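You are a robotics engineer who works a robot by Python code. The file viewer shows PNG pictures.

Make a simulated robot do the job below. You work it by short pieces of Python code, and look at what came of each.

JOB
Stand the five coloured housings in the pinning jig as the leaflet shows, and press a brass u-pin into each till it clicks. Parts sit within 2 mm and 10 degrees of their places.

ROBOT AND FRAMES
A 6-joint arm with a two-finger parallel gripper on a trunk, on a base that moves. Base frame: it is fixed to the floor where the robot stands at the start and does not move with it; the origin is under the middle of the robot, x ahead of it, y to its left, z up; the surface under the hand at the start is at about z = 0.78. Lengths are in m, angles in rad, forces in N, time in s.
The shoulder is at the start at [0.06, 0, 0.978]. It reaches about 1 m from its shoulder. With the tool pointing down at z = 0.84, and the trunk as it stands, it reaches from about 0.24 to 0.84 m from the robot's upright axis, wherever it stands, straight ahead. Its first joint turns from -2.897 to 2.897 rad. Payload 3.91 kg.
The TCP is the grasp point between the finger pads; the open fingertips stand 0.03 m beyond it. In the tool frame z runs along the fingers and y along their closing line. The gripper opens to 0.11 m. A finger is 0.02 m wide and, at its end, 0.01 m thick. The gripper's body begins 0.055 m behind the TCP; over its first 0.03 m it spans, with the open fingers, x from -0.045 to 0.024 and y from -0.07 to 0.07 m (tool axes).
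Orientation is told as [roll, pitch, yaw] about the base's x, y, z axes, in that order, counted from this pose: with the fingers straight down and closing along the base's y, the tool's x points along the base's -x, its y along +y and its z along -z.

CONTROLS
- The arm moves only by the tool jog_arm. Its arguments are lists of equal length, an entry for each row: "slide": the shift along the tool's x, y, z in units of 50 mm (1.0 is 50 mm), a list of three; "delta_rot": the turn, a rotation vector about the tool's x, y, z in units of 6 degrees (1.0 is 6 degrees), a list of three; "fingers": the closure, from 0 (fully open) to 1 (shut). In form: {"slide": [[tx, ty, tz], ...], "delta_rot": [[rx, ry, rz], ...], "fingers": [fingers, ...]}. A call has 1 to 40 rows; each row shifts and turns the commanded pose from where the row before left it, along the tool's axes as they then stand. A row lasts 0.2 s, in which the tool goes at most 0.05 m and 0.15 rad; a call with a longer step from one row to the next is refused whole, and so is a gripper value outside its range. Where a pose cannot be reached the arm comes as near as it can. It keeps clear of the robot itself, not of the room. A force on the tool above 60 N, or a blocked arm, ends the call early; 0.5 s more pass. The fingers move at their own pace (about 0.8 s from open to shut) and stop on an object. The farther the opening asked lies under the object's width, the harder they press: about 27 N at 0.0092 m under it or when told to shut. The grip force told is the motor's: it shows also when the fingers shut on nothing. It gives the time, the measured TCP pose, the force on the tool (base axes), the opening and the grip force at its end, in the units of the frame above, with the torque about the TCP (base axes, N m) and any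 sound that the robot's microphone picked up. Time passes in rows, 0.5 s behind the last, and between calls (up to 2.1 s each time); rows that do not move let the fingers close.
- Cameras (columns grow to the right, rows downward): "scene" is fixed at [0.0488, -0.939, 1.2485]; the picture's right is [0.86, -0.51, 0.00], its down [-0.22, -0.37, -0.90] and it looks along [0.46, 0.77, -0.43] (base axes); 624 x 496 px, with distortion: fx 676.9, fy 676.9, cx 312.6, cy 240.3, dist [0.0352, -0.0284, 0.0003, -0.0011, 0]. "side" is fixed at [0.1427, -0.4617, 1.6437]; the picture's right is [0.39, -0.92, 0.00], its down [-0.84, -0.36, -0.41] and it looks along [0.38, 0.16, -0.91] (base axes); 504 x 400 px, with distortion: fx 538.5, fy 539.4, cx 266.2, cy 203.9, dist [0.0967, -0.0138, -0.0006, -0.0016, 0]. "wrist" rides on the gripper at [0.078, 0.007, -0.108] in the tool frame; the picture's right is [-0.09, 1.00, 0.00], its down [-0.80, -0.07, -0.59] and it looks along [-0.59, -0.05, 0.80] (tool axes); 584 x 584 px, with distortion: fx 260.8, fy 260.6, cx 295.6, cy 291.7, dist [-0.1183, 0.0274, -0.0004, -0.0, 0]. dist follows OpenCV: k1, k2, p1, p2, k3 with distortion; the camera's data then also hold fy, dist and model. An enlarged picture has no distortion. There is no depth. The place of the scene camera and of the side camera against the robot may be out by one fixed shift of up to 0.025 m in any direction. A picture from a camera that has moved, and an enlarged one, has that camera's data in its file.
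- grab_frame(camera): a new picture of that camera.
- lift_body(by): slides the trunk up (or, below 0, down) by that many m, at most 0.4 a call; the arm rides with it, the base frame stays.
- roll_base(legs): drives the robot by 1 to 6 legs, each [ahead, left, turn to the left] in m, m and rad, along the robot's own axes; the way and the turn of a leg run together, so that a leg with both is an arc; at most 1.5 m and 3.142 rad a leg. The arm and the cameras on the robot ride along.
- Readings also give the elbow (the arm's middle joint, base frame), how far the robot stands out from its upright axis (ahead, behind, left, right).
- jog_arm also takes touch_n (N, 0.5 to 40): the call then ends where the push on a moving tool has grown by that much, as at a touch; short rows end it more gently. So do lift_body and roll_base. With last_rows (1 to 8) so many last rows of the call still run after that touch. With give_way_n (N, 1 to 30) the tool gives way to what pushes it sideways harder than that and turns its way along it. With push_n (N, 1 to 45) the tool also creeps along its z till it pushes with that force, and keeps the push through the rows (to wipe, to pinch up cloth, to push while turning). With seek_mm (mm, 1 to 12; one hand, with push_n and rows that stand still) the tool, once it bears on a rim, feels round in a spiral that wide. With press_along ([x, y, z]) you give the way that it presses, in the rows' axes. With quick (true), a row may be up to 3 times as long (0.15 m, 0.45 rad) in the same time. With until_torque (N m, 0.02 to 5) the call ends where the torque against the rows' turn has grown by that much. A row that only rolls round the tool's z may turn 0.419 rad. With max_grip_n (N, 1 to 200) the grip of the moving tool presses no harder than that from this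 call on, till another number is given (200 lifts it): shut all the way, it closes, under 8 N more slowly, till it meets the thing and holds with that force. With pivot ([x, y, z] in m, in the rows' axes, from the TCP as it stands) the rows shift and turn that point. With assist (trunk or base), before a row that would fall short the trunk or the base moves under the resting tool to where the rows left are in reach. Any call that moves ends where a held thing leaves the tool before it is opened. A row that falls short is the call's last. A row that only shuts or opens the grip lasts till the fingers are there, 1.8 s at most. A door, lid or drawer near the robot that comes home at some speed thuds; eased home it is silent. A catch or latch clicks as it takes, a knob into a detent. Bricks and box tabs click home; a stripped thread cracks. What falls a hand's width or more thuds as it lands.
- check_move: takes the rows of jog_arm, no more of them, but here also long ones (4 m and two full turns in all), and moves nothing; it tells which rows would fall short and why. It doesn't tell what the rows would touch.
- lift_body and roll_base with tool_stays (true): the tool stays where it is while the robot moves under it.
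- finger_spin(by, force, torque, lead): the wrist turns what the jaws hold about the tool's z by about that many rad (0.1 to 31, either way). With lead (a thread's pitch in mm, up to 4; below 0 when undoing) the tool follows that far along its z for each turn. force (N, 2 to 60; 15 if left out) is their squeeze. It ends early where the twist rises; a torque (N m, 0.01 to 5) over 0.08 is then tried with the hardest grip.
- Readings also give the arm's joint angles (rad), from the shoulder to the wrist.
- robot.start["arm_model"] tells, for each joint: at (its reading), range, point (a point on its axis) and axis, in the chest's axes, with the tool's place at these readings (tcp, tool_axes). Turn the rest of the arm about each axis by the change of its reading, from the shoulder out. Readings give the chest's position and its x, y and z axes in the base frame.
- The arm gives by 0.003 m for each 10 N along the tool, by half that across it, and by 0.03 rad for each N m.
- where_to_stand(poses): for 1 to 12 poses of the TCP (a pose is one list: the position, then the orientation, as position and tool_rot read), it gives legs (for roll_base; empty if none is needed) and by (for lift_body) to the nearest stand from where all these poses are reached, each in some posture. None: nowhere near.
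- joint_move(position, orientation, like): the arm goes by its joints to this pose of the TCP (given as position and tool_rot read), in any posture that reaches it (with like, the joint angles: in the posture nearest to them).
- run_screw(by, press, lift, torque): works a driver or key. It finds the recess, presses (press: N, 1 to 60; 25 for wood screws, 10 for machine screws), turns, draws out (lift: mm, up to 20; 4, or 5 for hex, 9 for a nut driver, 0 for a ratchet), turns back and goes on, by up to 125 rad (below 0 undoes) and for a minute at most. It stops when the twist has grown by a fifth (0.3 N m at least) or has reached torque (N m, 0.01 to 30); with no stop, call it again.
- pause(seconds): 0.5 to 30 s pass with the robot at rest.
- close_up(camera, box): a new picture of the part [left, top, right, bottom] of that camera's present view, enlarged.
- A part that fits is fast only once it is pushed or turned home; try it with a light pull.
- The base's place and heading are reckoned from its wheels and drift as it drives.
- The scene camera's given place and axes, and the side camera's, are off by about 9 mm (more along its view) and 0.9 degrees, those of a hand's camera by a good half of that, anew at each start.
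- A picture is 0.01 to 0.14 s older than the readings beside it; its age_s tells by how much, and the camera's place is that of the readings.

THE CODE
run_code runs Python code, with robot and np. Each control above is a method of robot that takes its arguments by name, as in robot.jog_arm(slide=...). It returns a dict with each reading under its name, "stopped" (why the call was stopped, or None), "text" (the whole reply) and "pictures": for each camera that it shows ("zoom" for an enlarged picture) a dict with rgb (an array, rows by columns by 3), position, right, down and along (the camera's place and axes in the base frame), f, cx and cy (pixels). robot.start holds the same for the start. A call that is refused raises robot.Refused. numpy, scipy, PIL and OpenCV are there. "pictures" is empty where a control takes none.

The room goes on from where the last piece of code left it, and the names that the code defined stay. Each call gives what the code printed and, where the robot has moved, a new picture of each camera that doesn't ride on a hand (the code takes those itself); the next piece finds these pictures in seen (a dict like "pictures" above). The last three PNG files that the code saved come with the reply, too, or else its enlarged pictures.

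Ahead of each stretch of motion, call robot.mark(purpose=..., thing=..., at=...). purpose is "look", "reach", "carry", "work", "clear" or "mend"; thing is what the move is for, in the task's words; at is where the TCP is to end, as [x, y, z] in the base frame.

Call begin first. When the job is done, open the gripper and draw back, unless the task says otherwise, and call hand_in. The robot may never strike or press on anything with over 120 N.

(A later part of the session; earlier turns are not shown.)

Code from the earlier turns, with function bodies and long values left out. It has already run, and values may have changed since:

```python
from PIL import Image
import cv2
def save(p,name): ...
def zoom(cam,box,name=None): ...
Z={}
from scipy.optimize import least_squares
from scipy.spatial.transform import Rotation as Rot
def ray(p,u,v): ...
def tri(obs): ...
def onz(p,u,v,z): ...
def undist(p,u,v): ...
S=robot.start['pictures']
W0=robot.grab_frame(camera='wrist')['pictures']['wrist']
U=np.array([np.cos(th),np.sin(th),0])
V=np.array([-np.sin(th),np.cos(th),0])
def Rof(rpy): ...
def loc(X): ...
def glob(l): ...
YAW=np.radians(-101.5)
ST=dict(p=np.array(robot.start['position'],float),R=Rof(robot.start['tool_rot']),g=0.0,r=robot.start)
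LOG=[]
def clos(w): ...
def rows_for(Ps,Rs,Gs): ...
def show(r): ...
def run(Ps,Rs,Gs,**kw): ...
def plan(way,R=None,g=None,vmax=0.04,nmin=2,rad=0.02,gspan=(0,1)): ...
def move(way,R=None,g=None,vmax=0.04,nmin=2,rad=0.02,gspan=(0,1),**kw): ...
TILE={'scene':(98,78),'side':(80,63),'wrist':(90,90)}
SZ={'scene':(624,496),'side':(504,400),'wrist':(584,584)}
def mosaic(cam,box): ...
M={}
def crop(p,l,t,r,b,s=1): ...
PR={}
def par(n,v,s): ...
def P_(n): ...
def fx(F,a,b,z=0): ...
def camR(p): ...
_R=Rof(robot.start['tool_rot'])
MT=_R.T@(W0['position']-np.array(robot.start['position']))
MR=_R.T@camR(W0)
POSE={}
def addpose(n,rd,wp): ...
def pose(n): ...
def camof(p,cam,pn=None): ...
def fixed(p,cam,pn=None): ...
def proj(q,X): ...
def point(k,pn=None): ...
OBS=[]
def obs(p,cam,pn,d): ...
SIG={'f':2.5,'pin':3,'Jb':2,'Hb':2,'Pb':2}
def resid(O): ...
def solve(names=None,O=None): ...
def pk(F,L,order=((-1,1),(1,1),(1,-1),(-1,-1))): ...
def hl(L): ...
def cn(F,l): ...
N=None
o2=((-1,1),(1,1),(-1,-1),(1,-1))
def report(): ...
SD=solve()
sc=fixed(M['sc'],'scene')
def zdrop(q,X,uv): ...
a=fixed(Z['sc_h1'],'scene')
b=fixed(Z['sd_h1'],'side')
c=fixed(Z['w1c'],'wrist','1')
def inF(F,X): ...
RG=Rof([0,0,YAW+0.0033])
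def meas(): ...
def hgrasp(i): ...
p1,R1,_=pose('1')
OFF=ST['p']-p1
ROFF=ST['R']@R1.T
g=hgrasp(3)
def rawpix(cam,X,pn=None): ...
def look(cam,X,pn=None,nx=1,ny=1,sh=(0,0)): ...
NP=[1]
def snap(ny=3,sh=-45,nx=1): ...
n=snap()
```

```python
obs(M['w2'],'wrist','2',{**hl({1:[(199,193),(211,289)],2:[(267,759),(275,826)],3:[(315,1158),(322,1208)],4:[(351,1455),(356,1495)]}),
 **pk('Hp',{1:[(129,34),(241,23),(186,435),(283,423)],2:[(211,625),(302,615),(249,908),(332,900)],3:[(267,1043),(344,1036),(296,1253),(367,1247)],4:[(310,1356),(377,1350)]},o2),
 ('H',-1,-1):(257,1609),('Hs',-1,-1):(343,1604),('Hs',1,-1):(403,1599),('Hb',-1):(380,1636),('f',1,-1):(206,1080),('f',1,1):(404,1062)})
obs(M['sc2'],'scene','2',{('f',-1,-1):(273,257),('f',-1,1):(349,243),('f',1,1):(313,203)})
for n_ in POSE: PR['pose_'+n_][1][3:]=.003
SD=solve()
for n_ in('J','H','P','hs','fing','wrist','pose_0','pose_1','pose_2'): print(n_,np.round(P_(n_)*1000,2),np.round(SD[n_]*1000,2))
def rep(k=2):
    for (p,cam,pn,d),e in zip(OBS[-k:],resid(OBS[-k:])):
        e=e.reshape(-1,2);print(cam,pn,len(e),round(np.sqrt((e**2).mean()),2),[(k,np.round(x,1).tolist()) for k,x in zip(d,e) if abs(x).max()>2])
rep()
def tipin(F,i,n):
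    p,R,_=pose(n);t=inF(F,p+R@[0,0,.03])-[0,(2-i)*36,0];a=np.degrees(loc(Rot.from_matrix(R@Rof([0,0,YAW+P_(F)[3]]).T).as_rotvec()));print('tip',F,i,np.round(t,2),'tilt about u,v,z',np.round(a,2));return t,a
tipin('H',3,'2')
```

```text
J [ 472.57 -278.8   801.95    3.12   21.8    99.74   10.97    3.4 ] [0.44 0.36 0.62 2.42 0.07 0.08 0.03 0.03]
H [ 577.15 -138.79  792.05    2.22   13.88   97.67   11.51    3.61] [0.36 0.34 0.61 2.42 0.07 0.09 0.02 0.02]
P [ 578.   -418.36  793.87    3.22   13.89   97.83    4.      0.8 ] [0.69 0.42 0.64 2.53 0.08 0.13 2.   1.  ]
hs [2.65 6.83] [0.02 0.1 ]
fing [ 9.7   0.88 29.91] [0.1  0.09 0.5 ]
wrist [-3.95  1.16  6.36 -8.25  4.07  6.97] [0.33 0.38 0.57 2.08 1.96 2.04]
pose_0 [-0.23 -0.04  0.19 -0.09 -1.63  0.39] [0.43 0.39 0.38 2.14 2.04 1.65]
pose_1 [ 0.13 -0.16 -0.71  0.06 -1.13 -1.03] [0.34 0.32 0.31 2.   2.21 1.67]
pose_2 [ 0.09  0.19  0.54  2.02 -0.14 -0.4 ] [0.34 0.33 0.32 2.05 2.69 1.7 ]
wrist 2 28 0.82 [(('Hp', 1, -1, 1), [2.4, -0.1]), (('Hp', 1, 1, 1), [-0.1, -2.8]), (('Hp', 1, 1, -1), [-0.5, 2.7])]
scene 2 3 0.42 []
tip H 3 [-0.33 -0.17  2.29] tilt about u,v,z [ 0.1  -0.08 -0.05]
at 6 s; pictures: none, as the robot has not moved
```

```python
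def grip(g,**kw): return run([ST['p']],[ST['R']],[g],**kw)
r=grip(1.0,max_grip_n=15);print(r['text'][:400])
assert 0.002<r['width']<0.008
OFF=glob([.0008,-.0004,-.0008])
def carry(to,zc,R=None,g=None,vmax=0.03):
    a=ST['p'].copy();a[2]=zc;b=to.copy();b[2]=zc
    return move([a,b,to],R,g,vmax=vmax,rad=0.02)
t=fx('J',0,.072,.0048+.03+.0015)
robot.mark(purpose='carry',thing='blue housing',at=fx('J',0,.072,.0316).tolist())
r=carry(t+OFF,0.856,vmax=0.025)
n=snap(ny=2,sh=-25);save(M['w'+n],'a.png');save(crop(M['sc'+n],150,130,450,400,2),'b.png')
```

```text
t 7.5 loc [ 0.5773 -0.1751  0.8241] cmd [ 0.5778 -0.1753  0.8234] rot [  -0.06    0.17 -101.36] F(uvz) [-0.4  0.6  0.5] T [0.03, -0.01, 0.01] w 0.0054 gf 15.4 stop None {'mean force': [0.31, 0.06, -0.19]}
time_s: 7.5
position: [0.5308, -0.2867, 0.8241]
tool_rot: [-0.001, 0.003, -1.769]
ft_force: [-0.3, 0.7, 0.5]
mean force: [0.31, 0.06, -0.19]
torque: [0.03, -0.01, 0.01]
width: 0.0054
gripper_force: 15.4
joint angles: [0.429, 0.867, 0.0, 1.377, 0.002, 0.895, 1.34]
elbow: [0.3315, -0.1207, 1.2955]
joints allow a turn about the tool's z of: [1.571, -4.363]
trunk travel left (down, up): [-0.393, 0.147
t 9.7 loc [ 0.4722 -0.2071  0.8379] cmd [ 0.4731 -0.2072  0.8375] rot [  -0.06    0.17 -101.36] F(uvz) [ 0.9  0.5 -0.6] T [0.02, 0.04, 0.0] w 0.0054 gf 16.1 stop None {}
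at 10 s; pictures: scene, side, a.png, b.png
```

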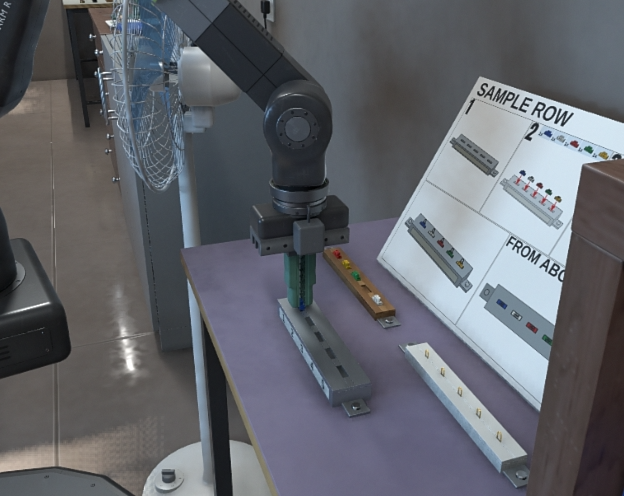

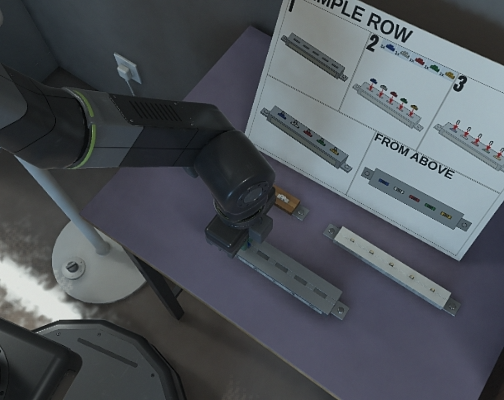

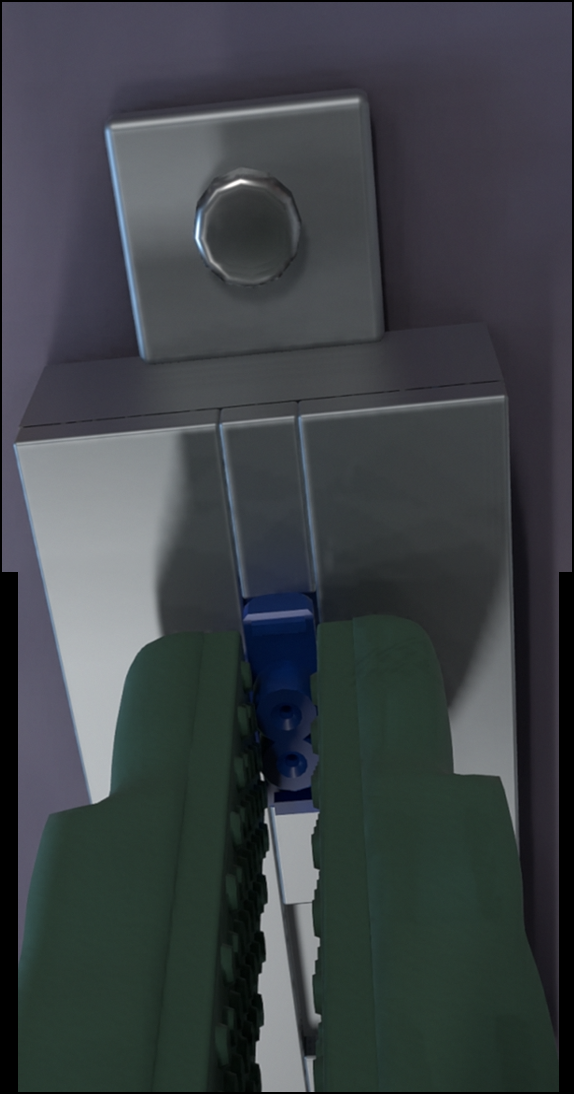

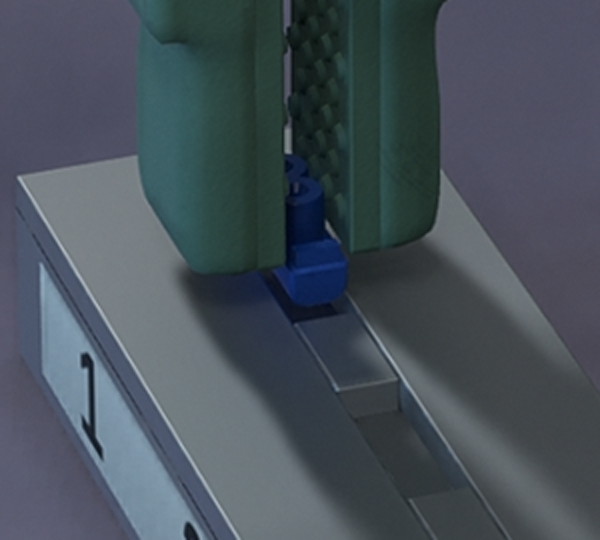

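```python
_point=point
def point(k,pn=None):
    if k[0]=='g':  # hole of the held housing: ('g',name,sv)
        p,R,w=pose(pn);d=P_(k[1]);s=P_('hs')[0];return p+R@np.array([d[0]+k[2]*s,d[1],d[2]])
    return _point(k,pn)
par('gblue',[0,0,.0254],[.001,.0003,.0005])
obs(M['w3'],'wrist','3',{('J',-1,1):(15,443),('J',1,1):(507,394),('Js',-1,1):(219,423),('Js',1,1):(298,415),('Jb',1):(246,233),**pk('Jp',{0:[(241,599),(316,591)],1:[(283,905),N,(303,1057)]},o2),('f',1,-1):(239,630),('f',1,1):(317,622),('g','gblue',1):(286,716),('g','gblue',-1):(293,765)})
obs(crop(M['sc3'],150,130,450,400,2),'scene','3',{('f',-1,-1):(285,266),('f',-1,1):(352,253),('g','gblue',-1):(300,190)})
SD=solve();rep()
for n_ in('J','wrist','pose_3','gblue'): print(n_,np.round(P_(n_)*1000,2),np.round(SD[n_]*1000,2))
tipin('J',0,'3');print(inF('J',(point(('g','gblue',1),'3')+point(('g','gblue',-1),'3'))/2))
def offs():
    for n in POSE:
        if n=='0':continue
        p,R,_=pose(n);c=M['w'+n]['cmd'];print(n,loc(c[0]),'cmd-true',np.round(loc(c[0]+c[1]@[0,0,.03]-p-R@[0,0,.03])*1000,2),np.round(np.degrees(loc(Rot.from_matrix(c[1]@R.T).as_rotvec())),2))
offs()
```

```text
wrist 3 13 0.79 []
scene 3 3 1.19 [(('g', 'gblue', -1), [-2.6, 0.2])]
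J [ 472.44 -279.17  801.94    2.51   21.83   99.8    10.97    3.43] [0.36 0.3  0.46 2.16 0.05 0.08 0.03 0.02]
wrist [-4.31  1.2   6.43 -7.96  5.66  7.04] [0.29 0.35 0.44 1.98 1.76 1.94]
pose_3 [ 0.28  0.56 -0.28  1.71 -0.61  0.96] [0.29 0.29 0.3  1.81 1.92 1.47]
gblue [ 0.26  0.09 25.41] [0.13 0.09 0.36]
tip J 0 [0.03 0.72 5.68] tilt about u,v,z [0.14 0.07 0.04]
[ 0.1302 72.9677 10.2707]
1 [ 0.573 -0.181  0.87 ] cmd-true [ 0.73 -0.3  -0.77] [ 0.02 -0.22 -0.03]
2 [ 0.5778 -0.1753  0.8234] cmd-true [ 1.05 -0.09 -1.  ] [-0.12 -0.14  0.07]
3 [ 0.4731 -0.2072  0.8375] cmd-true [ 0.97 -0.8  -0.17] [-0.23 -0.29 -0.06]
at 10 s; pictures: none, as the robot has not moved
```

```python
def steps(L,g=None,**kw):
    p0=ST['p'].copy();Ps=[p0+glob(np.array(l)/1000.) for l in L];return run(Ps,[ST['R']]*len(Ps),[ST['g'] if g is None else g]*len(Ps),**kw)
du,dv=-0.1,-0.95
r=steps([(du,dv,0),(du,dv,-.5),(du,dv,-1.5),(du,dv,-2.7),(du,dv,-3.6),(du,dv,-4.2)],touch_n=4)
n=snap(ny=2,sh=-25);save(crop(M['w'+n],0,330,570,1090),'a.png');save(crop(M['sc'+n],150,130,450,400,2),'b.png')
```

```text
t 11.4 loc [ 0.4731 -0.2086  0.8366] cmd [ 0.473  -0.2081  0.8333] rot [  -0.06    0.29 -101.36] F(uvz) [-0.3  0.8 -1.4] T [0.06, -0.01, -0.03] w 0.0054 gf 15.5 stop stopped in row 6: the force on the tool changed by as much as was asked; the commanded pose now lies on the row's line, as far along as the tool got {}
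at 11 s; pictures: scene, side, a.png, b.png
```

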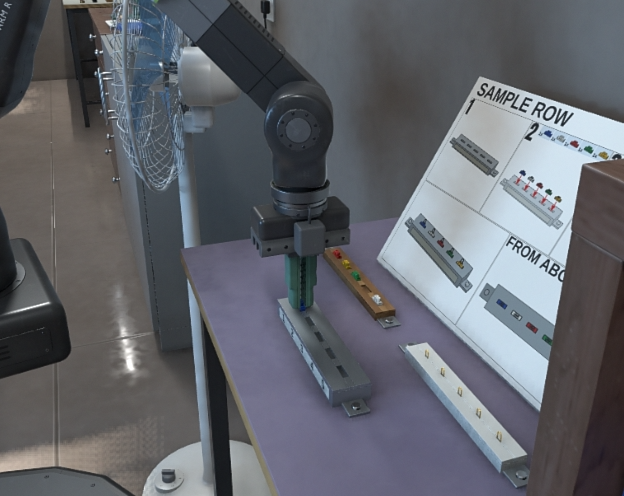

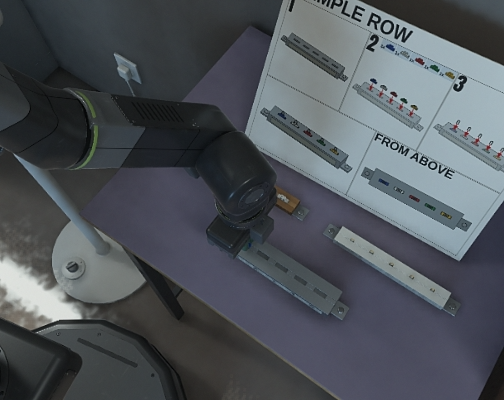

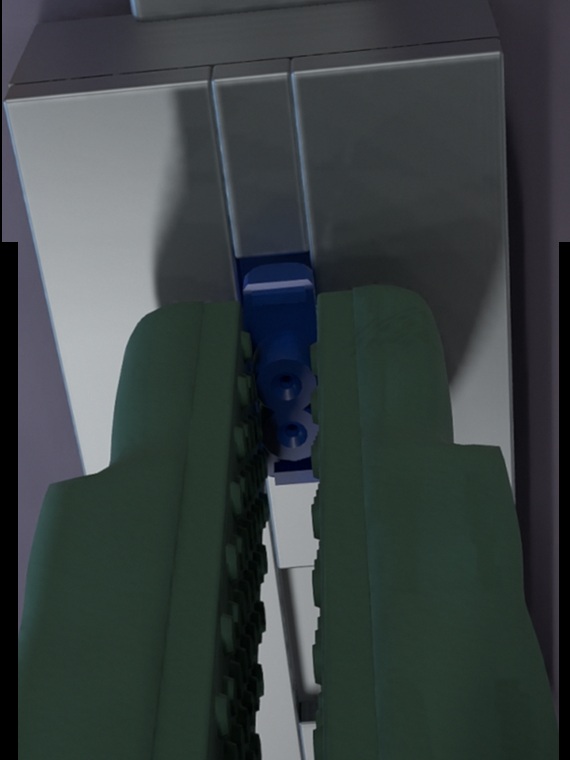

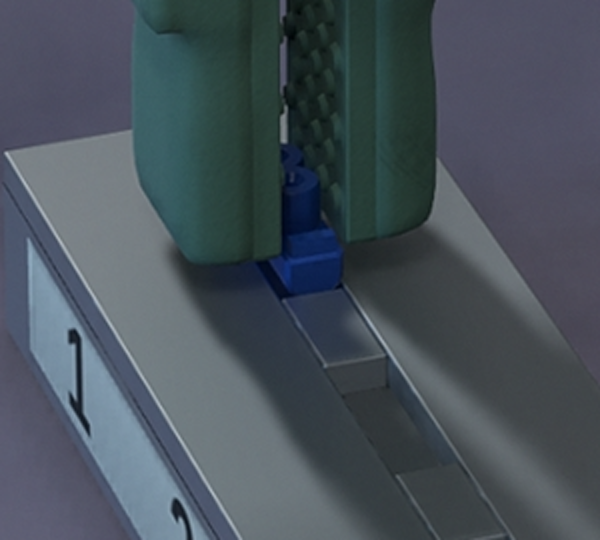

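```python
A=crop(M['w4'],0,330,570,1090);B=crop(M['sc4'],150,130,450,400,2)
obs(A,'wrist','4',{('J',-1,1):(4,101),('J',1,1):(502,51),('Js',-1,1):(211,81),('Js',1,1):(290,72),**pk('Jp',{0:[(234,259),(310,251)],1:[(277,569),N,(297,722)]},o2),('f',1,-1):(239,301),('f',1,1):(317,292),('g','gblue',1):(286,386),('g','gblue',-1):(293,435)})
obs(B,'scene','4',{('f',-1,-1):(281,256),('f',-1,1):(347,243),('g','gblue',-1):(295,180)})
SD=solve();rep()
for n_ in('J','wrist','pose_4','gblue'): print(n_,np.round(P_(n_)*1000,2),np.round(SD[n_]*1000,2))
for n in '34': tipin('J',0,n);print(inF('J',(point(('g','gblue',1),n)+point(('g','gblue',-1),n))/2))
A2=crop(M['w4'],200,560,360,680,5);B2=crop(M['sc4'],260,210,350,300,7)
save(A2,'a.png');save(B2,'b.png')
print(r['text'])
```

```text
wrist 4 12 0.69 []
scene 4 3 0.67 []
J [ 472.5  -279.29  801.92    1.99   21.85   99.8    10.96    3.45] [0.32 0.26 0.44 2.03 0.04 0.07 0.03 0.02]
wrist [-4.28  1.2   6.42 -8.07  5.35  6.86] [0.27 0.33 0.43 1.92 1.66 1.88]
pose_4 [-0.13  0.46  0.05 -0.28  0.03  1.74] [0.25 0.25 0.26 1.78 1.92 1.38]
gblue [ 0.21  0.1  25.44] [0.1  0.07 0.36]
tip J 0 [0.01 0.76 5.7 ] tilt about u,v,z [0.15 0.07 0.04]
[ 0.1125 72.9606 10.2563]
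tip J 0 [ 0.48 -0.75  4.73] tilt about u,v,z [ 0.21  0.04 -0.  ]
[ 0.5808 71.442   9.2863]
time_s: 11.4
position: [0.422, -0.2987, 0.8366]
tool_rot: [-0.001, 0.005, -1.769]
ft_force: [-0.1, 0.8, -1.4]
torque: [0.06, -0.01, -0.03]
width: 0.0054
gripper_force: 15.5
joint angles: [0.552, 0.721, 0.0, 1.642, 0.005, 0.778, 1.215]
elbow: [0.2698, -0.1313, 1.3338]
joints allow a turn about the tool's z of: [1.745, -4.189]
trunk travel left (down, up): [-0.393, 0.147]
robot x, y, heading: [0.0008, 0.003, -0.002]
stands out: [0.515, 0.28, 0.28, 0.348]
chest position: [0.001, -0.001, 0.9789]
chest axes: [[1.0, 0.0001, -0.001], [-0.0001, 1.0, 0.0009], [0.001, -0.0009, 1.0]]
stopped in row 6: the force on the tool changed by as much as was asked; the commanded pose now lies on the row's line, as far along as the tool got
at 11 s; pictures: a.png, b.png
```

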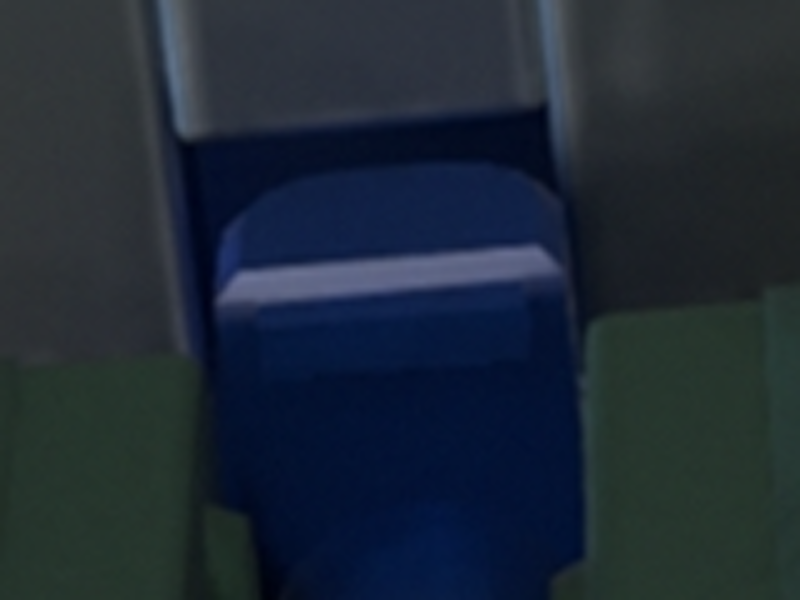

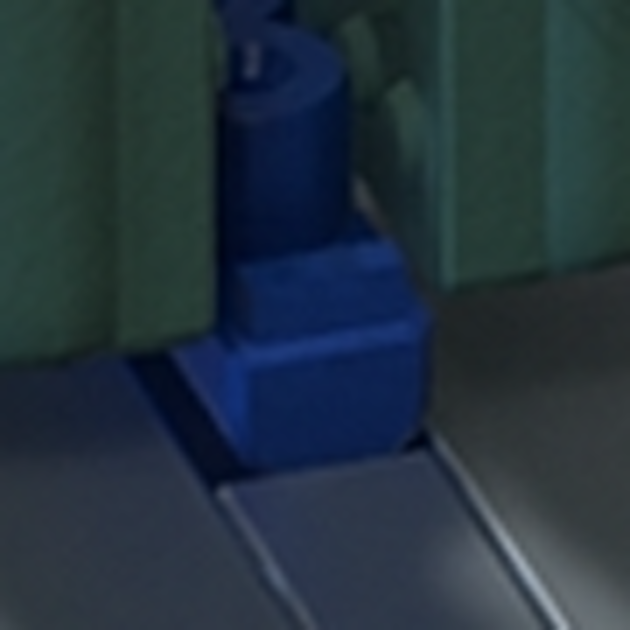

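```python
from scipy.ndimage import map_coordinates,gaussian_filter1d
def prof(im,q,X,T,Nn,R,half=4):
    c=proj(q,X)[0];t=proj(q,X+T*1e-3)[0]-c;t/=np.linalg.norm(t);nn=np.array([-t[1],t[0]])
    if nn@(proj(q,X+Nn*1e-3)[0]-c)<0: nn=-nn
    s=np.arange(-R-3,R+3.01,.25);G=c+s[:,None,None]*nn+np.arange(-half,half+1)[None,:,None]*t
    if G.min()<4 or G[...,0].max()>im.shape[1]-5 or G[...,1].max()>im.shape[0]-5: return None
    v=np.stack([map_coordinates(im[...,k],[G[...,1],G[...,0]],order=1) for k in range(3)],-1)
    if (v.sum(-1)==0).mean()>.15: return None
    return c,nn,s,v.mean(1)
def hidden(X,o,pn):
    p,R,w=pose(pn);a=R.T@(o-p);b=R.T@(X-p);L=a+np.linspace(0,1,120)[:,None]*(b-a)
    return bool((((abs(L[:,0])<.0115)&(abs(L[:,1])>w/2-.001)&(abs(L[:,1])<w/2+np.where(L[:,2]>.012,.013,.02))&(L[:,2]<.031))|((L[:,0]<.027)&(L[:,2]<-.05))).any())
def edges_w(F,pn,q):
    Q=P_(F);E=[];u_=fx(F,1,0)-fx(F,0,0);v_=fx(F,0,1)-fx(F,0,0);cv_=inF(F,q['position'])[1]/1000
    for b in np.arange(-Q[5]+.004,Q[5]-.003,.005):
        for s in(-1,1): E.append((fx(F,s*Q[4],b),v_,u_*s,'any'))
    for i in range(5):
        b=(2-i)*.036
        for s in(1,-1):
            if s*(cv_-b-s*Q[6])>-0.004:
                for a in ((-.002,-.0007,.0007,.002) if F!='P' else (-.0001,0,.0001)): E.append((fx(F,a,b+s*Q[6]),u_,v_*s,'up'))
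    return [e for e in E if not hidden(e[0],q['position'],pn)]
def find(pr,kind,R):
    c,nn,s,v=pr
    if kind=='green': v=(v[:,1]-(v[:,0]+v[:,2])/2)[:,None]
    d=gaussian_filter1d(v,4,axis=0,order=1)*4
    g=np.linalg.norm(d,axis=1) if kind=='any' else d.mean(1)
    k=np.argmax(g*np.exp(-(s/R)**2/2)*(abs(s)<=R))
    while 0<k<len(s)-1 and max(g[k-1],g[k+1])>g[k]: k+=1 if g[k+1]>g[k-1] else -1
    return (c+s[k]*nn,nn,g[k]) if g[k]>(1.2 if kind!='any' else 2) and abs(s[k])<=R else None
FZ=[0.0]
def auto(F,pn,extra=(),verbose=True):
    pw,ps=M['w'+pn],M['sc'+pn];iw,isc=pw['rgb'].astype(np.float32),ps['rgb'].astype(np.float32);nm='pose_'+pn;PR[nm][2]=np.zeros(6);PR[nm][1][3:]=.003
    for R in(16,8,4,3):
        q=fixed(pw,'wrist',pn);qs=fixed(ps,'scene');Ew=[];Es=[]
        for X,T,Nn,kind in edges_w(F,pn,q):
            pr=prof(iw,q,X,T,Nn,R,4 if kind=='up' else 8);m=pr and find(pr,kind,R)
            if m: Ew.append((X,m[0],m[1],kind))
        p,Rr,w=pose(pn);fq=P_('fing')
        for sy in(-1,1):
            for y in(.001,.002,.003):
                l=np.array([-fq[0],sy*(w/2+fq[1]+y),fq[2]+FZ[0]]);pr=prof(isc,qs,p+Rr@l,Rr[:,1],-Rr[:,2],max(R/2,3),2);m=pr and find(pr,'green',max(R/2,3))
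                if m: Es.append((l,m[0],m[1]))
        XW,UW,NW=[np.array([e[k] for e in Ew]) for k in range(3)];XS,US,NS=[np.array([e[k] for e in Es]).reshape(-1,3 if k==0 else 2) for k in range(3)]
        def raw(x):
            PR[nm][2]=x*PR[nm][1];p,Rr,_=pose(pn)
            return ((proj(fixed(pw,'wrist',pn),XW)-UW)*NW).sum(1),((proj(qs,p+XS@Rr.T)-US)*NS).sum(1)
        def f(x):
            a,b=raw(x);e=np.concatenate([a/1.2,b/.7]+(resid(list(extra)) if extra else []));return np.r_[np.sign(e)*np.sqrt(2*np.log1p(e*e/2)) if R<10 else np.sign(e)*np.sqrt(2*(np.sqrt(1+e*e)-1)),x]
        s=least_squares(f,PR[nm][2]/PR[nm][1]);a,b=raw(s.x)
    up=np.array([e[3]=='up' for e in Ew])
    if verbose: print('auto',pn,'long',(~up).sum(),round(np.median(abs(a[~up])),2),'rim',up.sum(),round(np.median(abs(a[up])),2) if up.any() else None,'scene',np.round(b,1))
def held(name,n,i): 
    X=inF('J',(point(('g',name,1),n)+point(('g',name,-1),n))/2)-[0,(2-i)*36,0];print('held',np.round(X,2));return X
for F,i,n in(('H',3,'2'),('J',0,'3'),('J',0,'4')):
    keep=P_('pose_'+n).copy();tipin(F,i,n);auto(F,n);tipin(F,i,n);PR['pose_'+n][2]=keep
```

```text
tip H 3 [-0.36 -0.03  2.43] tilt about u,v,z [ 0.03 -0.08 -0.06]
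auto 2 long 29 0.99 rim 12 0.25 scene [-0.2 -0.2 -0.5 -0.2 -0.5 -0.7]
tip H 3 [-0.33 -0.15  2.26] tilt about u,v,z [-0.41 -0.18 -0.03]
tip J 0 [0.01 0.76 5.7 ] tilt about u,v,z [0.15 0.07 0.04]
auto 3 long 10 1.23 rim 4 0.38 scene [ 0.  -0.2  0.3 -0.5 -0.2 -0.2]
tip J 0 [-0.11  0.68  5.85] tilt about u,v,z [-0.03  0.02  0.02]
tip J 0 [ 0.48 -0.75  4.73] tilt about u,v,z [ 0.21  0.04 -0.  ]
auto 4 long 10 1.26 rim 5 0.24 scene [-0.3  0.2 -0.  -0.5 -0.  -0.5]
tip J 0 [ 0.38 -0.78  4.79] tilt about u,v,z [ 0.11  0.   -0.08]
at 11 s; pictures: none, as the robot has not moved
```

```python
import inspect
_edges_w=edges_w
def edges_w(F,pn,q): return [((X+Nn*.00013) if k=='any' else X,T,Nn,k) for X,T,Nn,k in _edges_w(F,pn,q)]
ST['p'][2]=0.8363
robot.mark(purpose='carry',thing='blue housing',at=fx('J',0,.072,.0316).tolist())
r=steps([(-.25,.27,.25),(-.5,.55,.3)])
n=snap(ny=2,sh=-25);auto('J',n);tipin('J',0,n);held('gblue',n,0)
def view(n,name='a.png',s1=2,s2=3):
    p,R,_=pose(n);tip=p+R@[0,0,.033];o=[]
    for k,cam,s in(('w','wrist',s1),('sc','scene',s2)):
        u,v=proj(fixed(M[k+n],cam,n),tip)[0];w,h=int(240/s),int(300/s);l,t=int(u)-w,int(v)-h
        o.append(crop(M[k+n],l,t,l+2*w,t+2*h,s))
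    o[1]['cx']+=480;Image.fromarray(np.hstack([o[0]['rgb'],o[1]['rgb']])).save(name);return o
A,B=view(n)
```

```text
t 11.9 loc [ 0.4721 -0.2091  0.8374] cmd [ 0.4725 -0.2076  0.8366] rot [  -0.06    0.17 -101.36] F(uvz) [-0.3 -0.4  0.3] T [-0.02, 0.01, 0.0] w 0.0054 gf 15.4 stop None {}
auto 5 long 10 0.29 rim 4 0.13 scene [ 0.3  0.3  0.1 -0.4 -0.4 -0.4]
tip J 0 [-0.4  -0.4   5.41] tilt about u,v,z [ 0.18 -0.02 -0.1 ]
held [-0.3  -0.21  9.97]
at 12 s; pictures: scene, side, a.png
```

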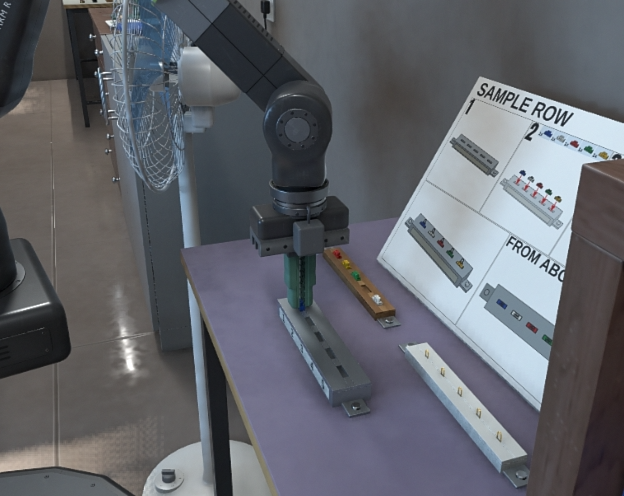

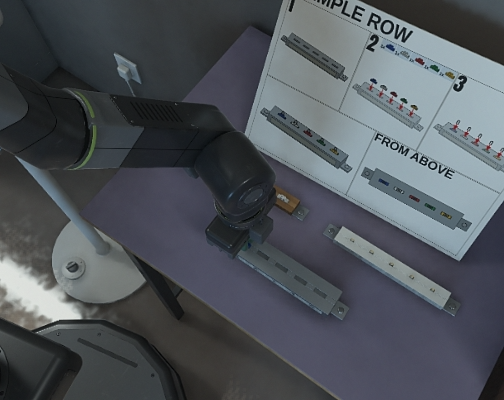

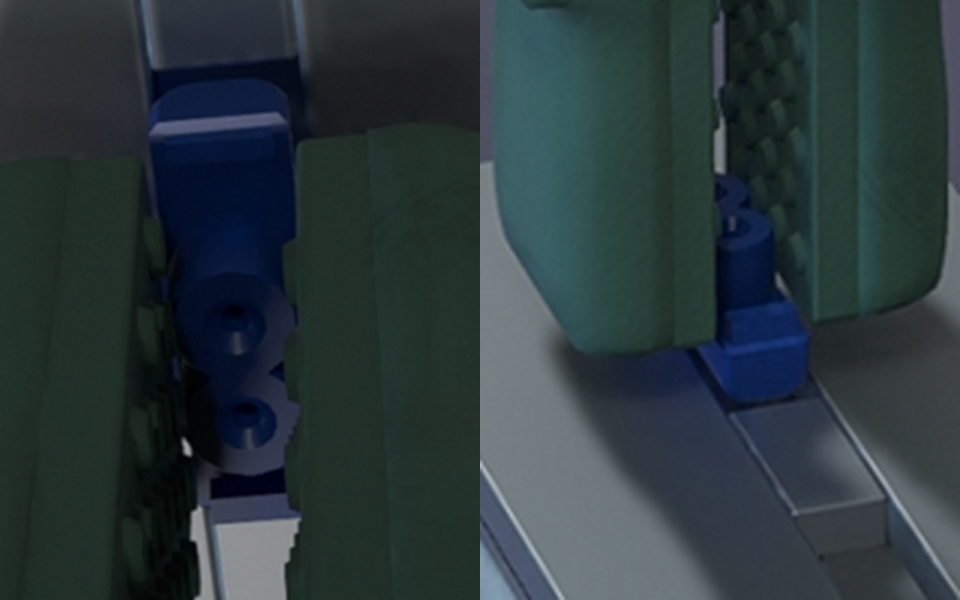

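```python
rr=robot.grab_frame(camera='wrist');print(rr['text'][:300])
n=snap(ny=2,sh=-25);auto('J',n);tipin('J',0,n);held('gblue',n,0)
Image.new('RGB',(8,8)).save('a.png')
for l in LOG: print(l[2]['time_s'],l[2]['joint angles'])
```

```text
taken
auto 6 long 10 0.25 rim 4 0.13 scene [ 0.3  0.3  0.  -0.2 -0.5 -0.2]
tip J 0 [-0.4  -0.41  5.38] tilt about u,v,z [ 0.19 -0.01 -0.1 ]
held [-0.3  -0.22  9.93]
4.8 [0.44, 0.789, 0.0, 1.361, 0.0, 0.993, 1.33]
6.1 [0.429, 0.866, 0.0, 1.382, 0.0, 0.887, 1.342]
7.5 [0.429, 0.867, 0.0, 1.377, 0.002, 0.895, 1.34]
9.7 [0.548, 0.717, 0.0, 1.646, 0.002, 0.777, 1.222]
11.4 [0.552, 0.721, 0.0, 1.642, 0.005, 0.778, 1.215]
11.9 [0.55, 0.719, 0.0, 1.646, 0.002, 0.777, 1.22]
at 12 s; pictures: a.png
```

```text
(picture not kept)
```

```python
du,dv=0.1,0.2
r=steps([(du,dv,-.5),(du,dv,-1.5),(du,dv,-2.6),(du,dv,-3.4),(du,dv,-3.7)],touch_n=4)
n=snap(ny=2,sh=-25);auto('J',n);tipin('J',0,n);held('gblue',n,0);A,B=view(n)
```

```text
t 13.7 loc [ 0.471  -0.2076  0.8323] cmd [ 0.4726 -0.2074  0.8329] rot [  -0.06    0.17 -101.36] F(uvz) [0.2 0.5 0.6] T [-0.04, -0.02, -0.02] w 0.0054 gf 15.9 stop stopped in row 5: the force on the tool changed by as much as was asked; the commanded pose now lies on the row's line, as far along as the tool got {}
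auto 7 long 10 0.48 rim 2 0.3 scene [ 0.2  0.2 -0.6 -0.1  0.2 -0.1]
tip J 0 [0.05 0.85 0.99] tilt about u,v,z [ 0.24  0.02 -0.16]
held [0.15 1.03 5.54]
at 14 s; pictures: scene, side, a.png
```

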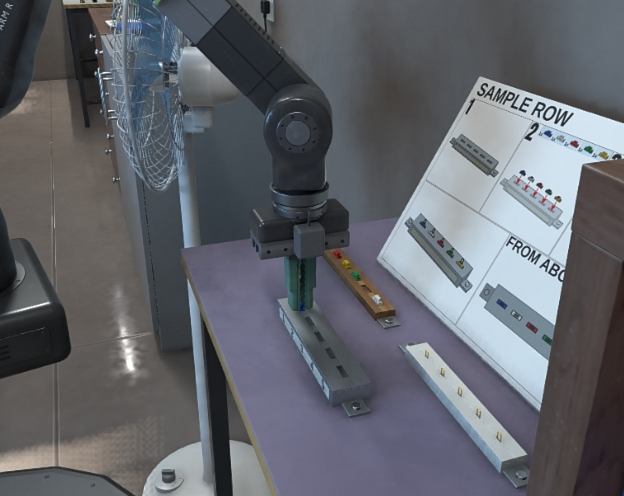

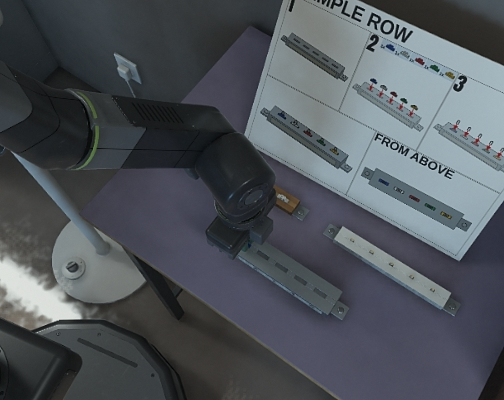

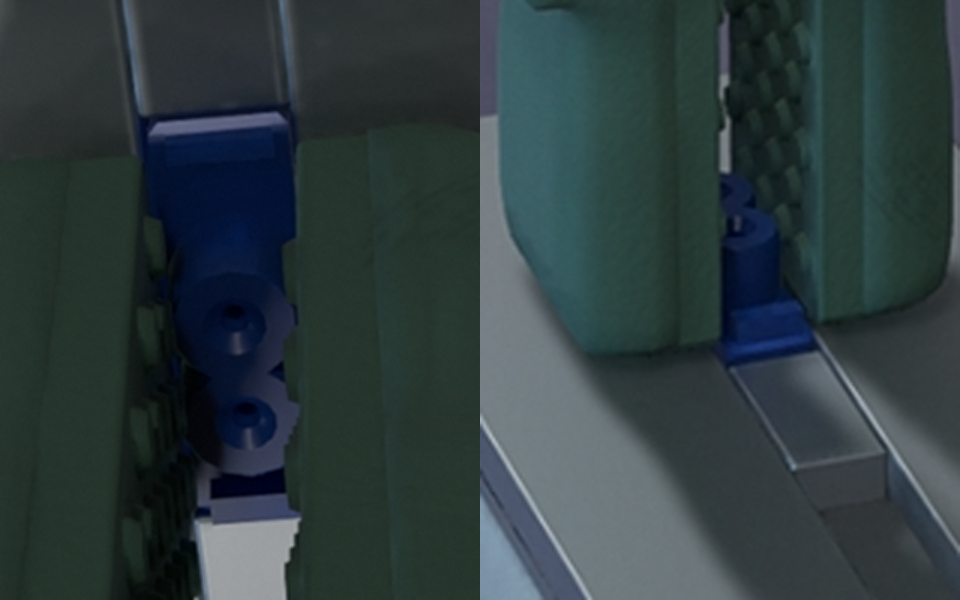

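```python
FILLED={0}
def edges_w(F,pn,q):
    E=[]
    for X,T,Nn,k in _edges_w(F,pn,q):
        if k=='up' and F=='J':
            i=int(round(2-inF('J',X)[1]/36))
            if i in FILLED and abs(inF('J',q['position'])[1]-inF('J',X)[1])>55: continue
        E.append(((X+Nn*.00013) if k=='any' else X,T,Nn,k))
    return E
robot.mark(purpose='clear',thing='blue housing',at=fx('J',0,.072,.0316).tolist())
r=grip(clos(0.016))
g=hgrasp(4);OFFH=glob([.00105,-.0002,-.0009])
robot.mark(purpose='reach',thing='white housing',at=g.tolist())
r=carry(g+OFFH,0.856,vmax=0.025)
n=snap(ny=3,sh=-45);auto('H',n);tipin('H',4,n);A,B=view(n)
```

```text
t 14.5 loc [ 0.4711 -0.2085  0.8316] cmd [ 0.4726 -0.2074  0.8329] rot [   0.4     0.06 -101.47] F(uvz) [-0.2 -0.5 -0.3] T [0.03, 0.0, 0.0] w 0.0157 gf 0.1 stop None {'mean force': [0.41, -0.25, -0.13]}
t 16.8 loc [ 0.5801 -0.2105  0.8237] cmd [ 0.5784 -0.2114  0.8233] rot [   0.11    0.11 -101.36] F(uvz) [ 0.8  0.3 -0.6] T [-0.02, -0.01, 0.01] w 0.0157 gf 0.0 stop None {}
auto 8 long 25 0.76 rim 4 0.46 scene [0.8 1.  0.3 0.3 0.3 0. ]
tip H 4 [1.95 1.44 0.23] tilt about u,v,z [ 0.4   0.   -0.11]
at 17 s; pictures: scene, side, a.png
```

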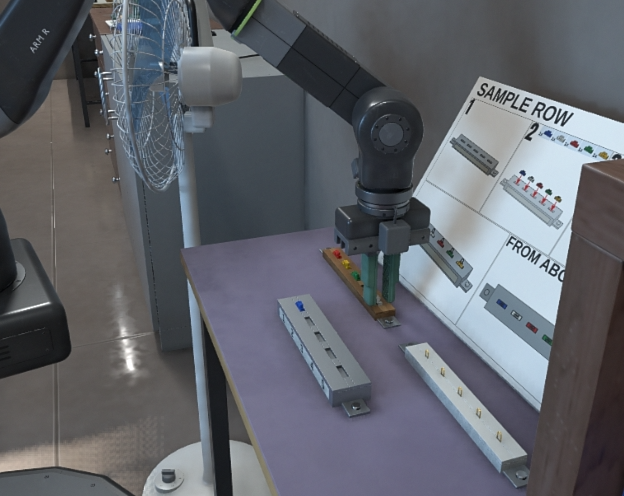

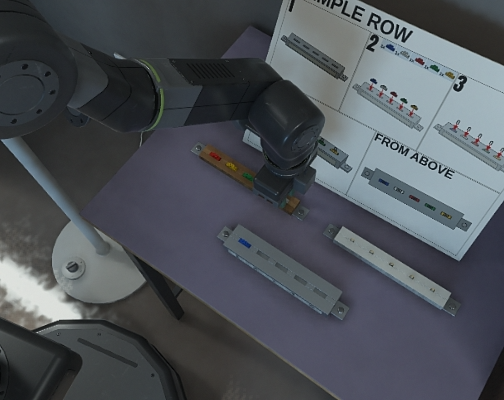

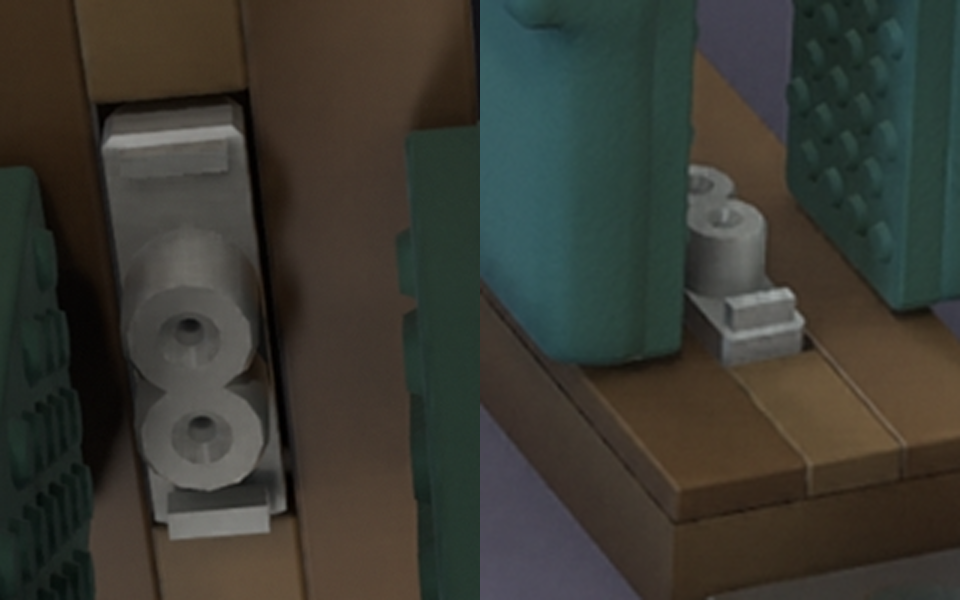

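```python
def strip(p): return {k:v for k,v in p.items() if k!='rgb'}
ex=[(strip(A),'wrist',n,hl({4:[(190,341),(203,439)]})),(strip(B),'scene',n,{('f',-1,-1):(683,354),('f',-1,1):(898,311),('f',1,1):(788,190)})]
auto('H',n,ex);tipin('H',4,n);print([np.round(e,1) for e in resid(ex)],P_('pose_'+n)*1000)
def overlay(F,n,name='b.png',s=.6):
    p=M['w'+n];q=fixed(p,'wrist',n);im=p['rgb'].copy()
    for X,T,Nn,k in edges_w(F,n,q): cv2.circle(im,tuple(np.round(proj(q,X)[0]).astype(int).tolist()),2,(255,0,0),-1)
    Image.fromarray(cv2.resize(im,None,fx=s,fy=s,interpolation=cv2.INTER_AREA)).save(name)
overlay('H',n);offs();print(r['text'])
```

```text
auto 8 long 24 0.24 rim 8 0.45 scene [-0.  -0.3 -0.  -0.3 -0.5 -0.5]
tip H 4 [ 1.99 -0.43  1.16] tilt about u,v,z [-0.   -0.15 -0.09]
[array([-0.6, -5.9, -0.5, -4.8]), array([-1.5, -1.2,  0.9, -0.4,  0.3, -2.3])] [-1.0805 -1.0762 -0.5575 -1.8412 -0.6897 -1.1658]
1 [ 0.573 -0.181  0.87 ] cmd-true [ 0.64 -0.18 -0.76] [ 0.02 -0.21  0.  ]
2 [ 0.5778 -0.1753  0.8234] cmd-true [ 0.95  0.04 -0.98] [-0.13 -0.14  0.1 ]
3 [ 0.4731 -0.2072  0.8375] cmd-true [ 0.89 -0.72 -0.16] [-0.25 -0.29 -0.02]
4 [ 0.473  -0.2081  0.8333] cmd-true [ 0.32 -0.16 -3.39] [-0.31 -0.25  0.02]
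5 [ 0.4725 -0.2076  0.8366] cmd-true [ 0.7   0.04 -0.72] [-0.28 -0.19  0.12]
6 [ 0.4725 -0.2076  0.8366] cmd-true [ 0.7   0.06 -0.69] [-0.29 -0.21  0.12]
7 [ 0.4726 -0.2074  0.8329] cmd-true [ 0.35 -1.   -0.  ] [-0.34 -0.24  0.18]
8 [ 0.5784 -0.2114  0.8233] cmd-true [-0.83  0.27  0.11] [-0.1  -0.06  0.13]
time_s: 16.8
position: [0.5265, -0.3219, 0.8237]
tool_rot: [0.002, 0.002, -1.769]
ft_force: [0.8, 0.1, -0.6]
torque: [-0.02, -0.01, 0.01]
width: 0.0157
gripper_force: 0.0
joint angles: [0.492, 0.894, 0.0, 1.326, 0.002, 0.918, 1.278]
elbow: [0.3278, -0.1438, 1.2869]
joints allow a turn about the tool's z of: [1.745, -4.189]
trunk travel left (down, up): [-0.393, 0.147]
robot x, y, heading: [0.0008, 0.003, -0.002]
stands out: [0.613, 0.28, 0.28, 0.371]
chest position: [0.0014, -0.0012, 0.979]
chest axes: [[1.0, 0.0, -0.0014], [0.0, 1.0, 0.0011], [0.0014, -0.0011, 1.0]]
at 17 s; pictures: b.png
```

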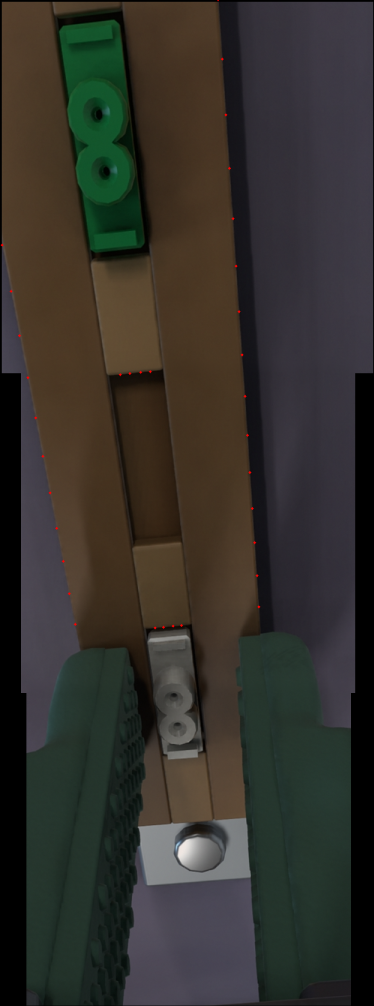

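```python
def coarse(F,pn,iw):
    pw=M['w'+pn];nm='pose_'+pn
    for kind in('any','up'):
        q=fixed(pw,'wrist',pn);ax=U if kind=='any' else V;grid=np.arange(-3,3.01,.05);acc=np.zeros(len(grid))
        for X,T,Nn,k in edges_w(F,pn,q):
            if k!=kind: continue
            pr=prof(iw,q,X,T,Nn,45,4)
            if pr is None: continue
            c,nn,s,v=pr;d=gaussian_filter1d(v,6,axis=0,order=1)*4;g=np.linalg.norm(d,axis=1) if kind=='any' else d.mean(1).clip(0)
            k_=(proj(q,X+ax*1e-3)[0]-c)@nn;acc+=np.interp(-grid*k_,s,np.tanh(g/3),0,0)
        PR[nm][2][:3]+=ax*grid[np.argmax(acc*np.exp(-grid**2/30))]/1000 if acc.max()>0 else 0
def auto(F,pn,extra=(),verbose=True):
    pw,ps=M['w'+pn],M['sc'+pn];iw,isc=pw['rgb'].astype(np.float32),ps['rgb'].astype(np.float32);nm='pose_'+pn;PR[nm][2]=np.zeros(6);PR[nm][1][3:]=.0025;PR[nm][1][:3]=.001
    coarse(F,pn,iw)
    for R,RS in((8,10),(5,4),(3,3)):
        q=fixed(pw,'wrist',pn);qs=fixed(ps,'scene');Ew=[];Es=[]
        for X,T,Nn,kind in edges_w(F,pn,q):
            pr=prof(iw,q,X,T,Nn,R,4 if kind=='up' else 8);m=pr and find(pr,kind,R)
            if m: Ew.append((X,m[0],m[1],kind))
        p,Rr,w=pose(pn);fq=P_('fing')
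        for sy in(-1,1):
            for y in(.001,.002,.003):
                l=np.array([-fq[0],sy*(w/2+fq[1]+y),fq[2]+FZ[0]]);pr=prof(isc,qs,p+Rr@l,Rr[:,1],-Rr[:,2],RS,2);m=pr and find(pr,'green',RS)
                if m: Es.append((l,m[0],m[1]))
        XW,UW,NW=[np.array([e[k] for e in Ew]) for k in range(3)];XS,US,NS=[np.array([e[k] for e in Es]).reshape(-1,3 if k==0 else 2) for k in range(3)]
        def raw(x):
            PR[nm][2]=x*PR[nm][1];p,Rr,_=pose(pn)
            return ((proj(fixed(pw,'wrist',pn),XW)-UW)*NW).sum(1),((proj(qs,p+XS@Rr.T)-US)*NS).sum(1)
        def f(x):
            a,b=raw(x);e=np.concatenate([a/1.2,b/.7]+(resid(list(extra)) if extra else []));return np.r_[np.sign(e)*np.sqrt(2*np.log1p(e*e/2)) if R<8 else np.sign(e)*np.sqrt(2*(np.sqrt(1+e*e)-1)),x]
        s=least_squares(f,PR[nm][2]/PR[nm][1]);a,b=raw(s.x)
    up=np.array([e[3]=='up' for e in Ew])
    if verbose: print('auto',pn,'long',(~up).sum(),round(np.median(abs(a[~up])),2),'rim',up.sum(),round(np.median(abs(a[up])),2) if up.any() else None,'scene',len(b),round(abs(b).max(),1) if len(b) else None,'true-read',np.round(loc(P_(nm)[:3])*1000,1))
auto('H','8');tipin('H',4,'8')
n=snap();auto('H',n);t,a=tipin('H',4,n)
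d=np.array([0,0,2.2])-t;print(d);assert abs(d).max()<2.5
r=steps([d*.5,d*.9,d])
n=snap();auto('H',n);t,a=tipin('H',4,n);A,B=view(n)
```

```text
auto 8 long 24 0.21 rim 8 0.23 scene 6 0.3 true-read [-0.8 -1.3 -0.5]
tip H 4 [ 2.04 -0.43  1.22] tilt about u,v,z [ 0.06 -0.12 -0.04]
auto 9 long 24 0.24 rim 8 0.26 scene 6 0.3 true-read [-0.8 -1.3 -0.5]
tip H 4 [ 2.04 -0.42  1.25] tilt about u,v,z [ 0.05 -0.11 -0.04]
[-2.0427  0.4166  0.9527]
t 17.6 loc [ 0.5769 -0.2104  0.8255] cmd [ 0.5764 -0.211   0.8242] rot [   0.11    0.11 -101.36] F(uvz) [ 0.9 -0.3 -0.8] T [0.01, 0.01, 0.01] w 0.0157 gf 0.1 stop None {}
auto 10 long 27 0.23 rim 8 0.49 scene 6 0.3 true-read [-0.3 -0.6 -0.6]
tip H 4 [-0.7   0.32  2.91] tilt about u,v,z [-0.08 -0.12 -0.05]
at 18 s; pictures: scene, side, a.png
```

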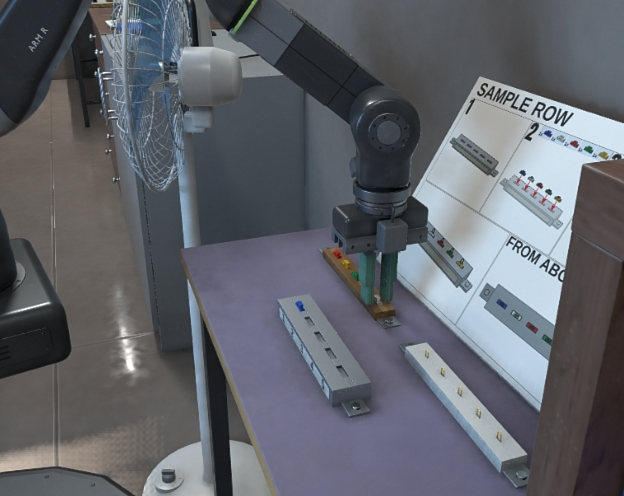

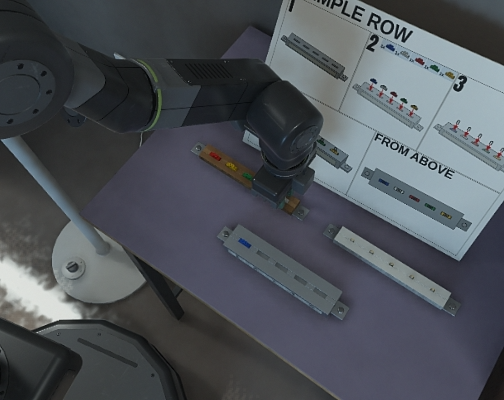

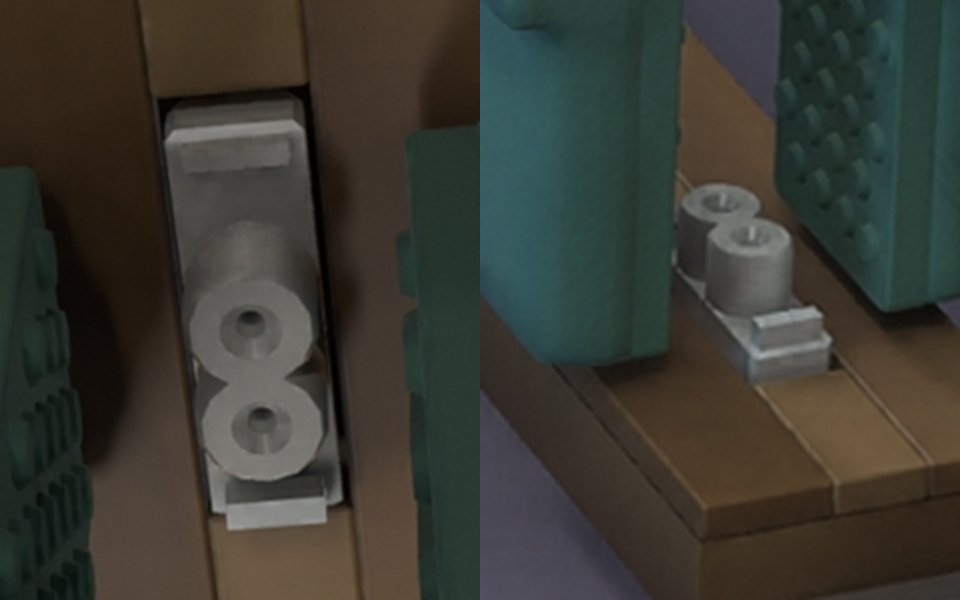

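```python
def wait(s): r=robot.pause(seconds=s);ST['r']=r;show(r);return r
r=wait(2)
n=snap();auto('H',n);t,a=tipin('H',4,n)
Image.new('RGB',(8,8)).save('a.png')
```

```text
t 19.6 loc [ 0.5771 -0.2105  0.8255] cmd [ 0.5764 -0.211   0.8242] rot [   0.11    0.11 -101.36] F(uvz) [ 0.5 -0.2  0.4] T [0.0, 0.07, 0.0] w 0.0157 gf 0.1 stop None {'mean force': [-0.22, 0.1, 0.09]}
auto 11 long 28 0.13 rim 8 0.26 scene 6 0.3 true-read [-0.4 -0.2 -0.7]
tip H 4 [-0.53  0.68  2.83] tilt about u,v,z [-0.03 -0.13 -0.06]
at 20 s; pictures: scene, side, a.png
```

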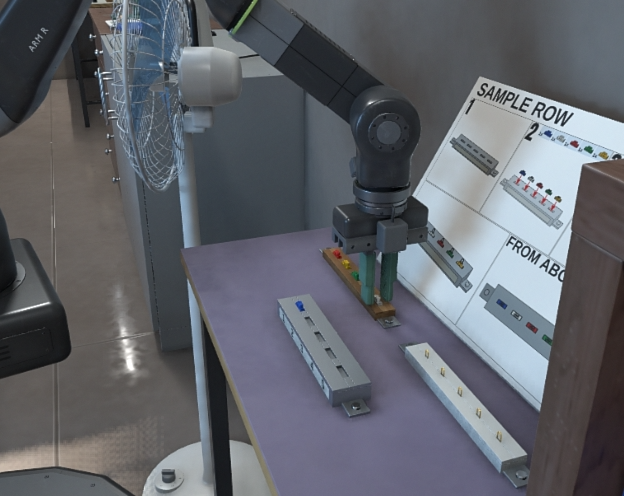

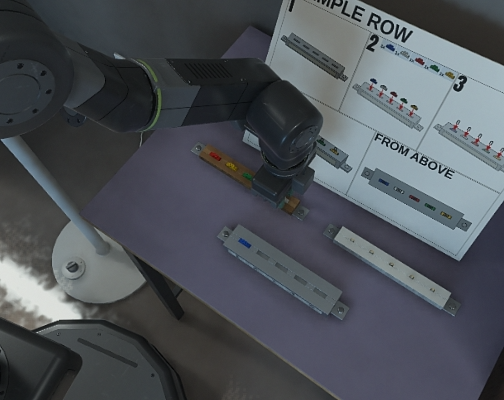

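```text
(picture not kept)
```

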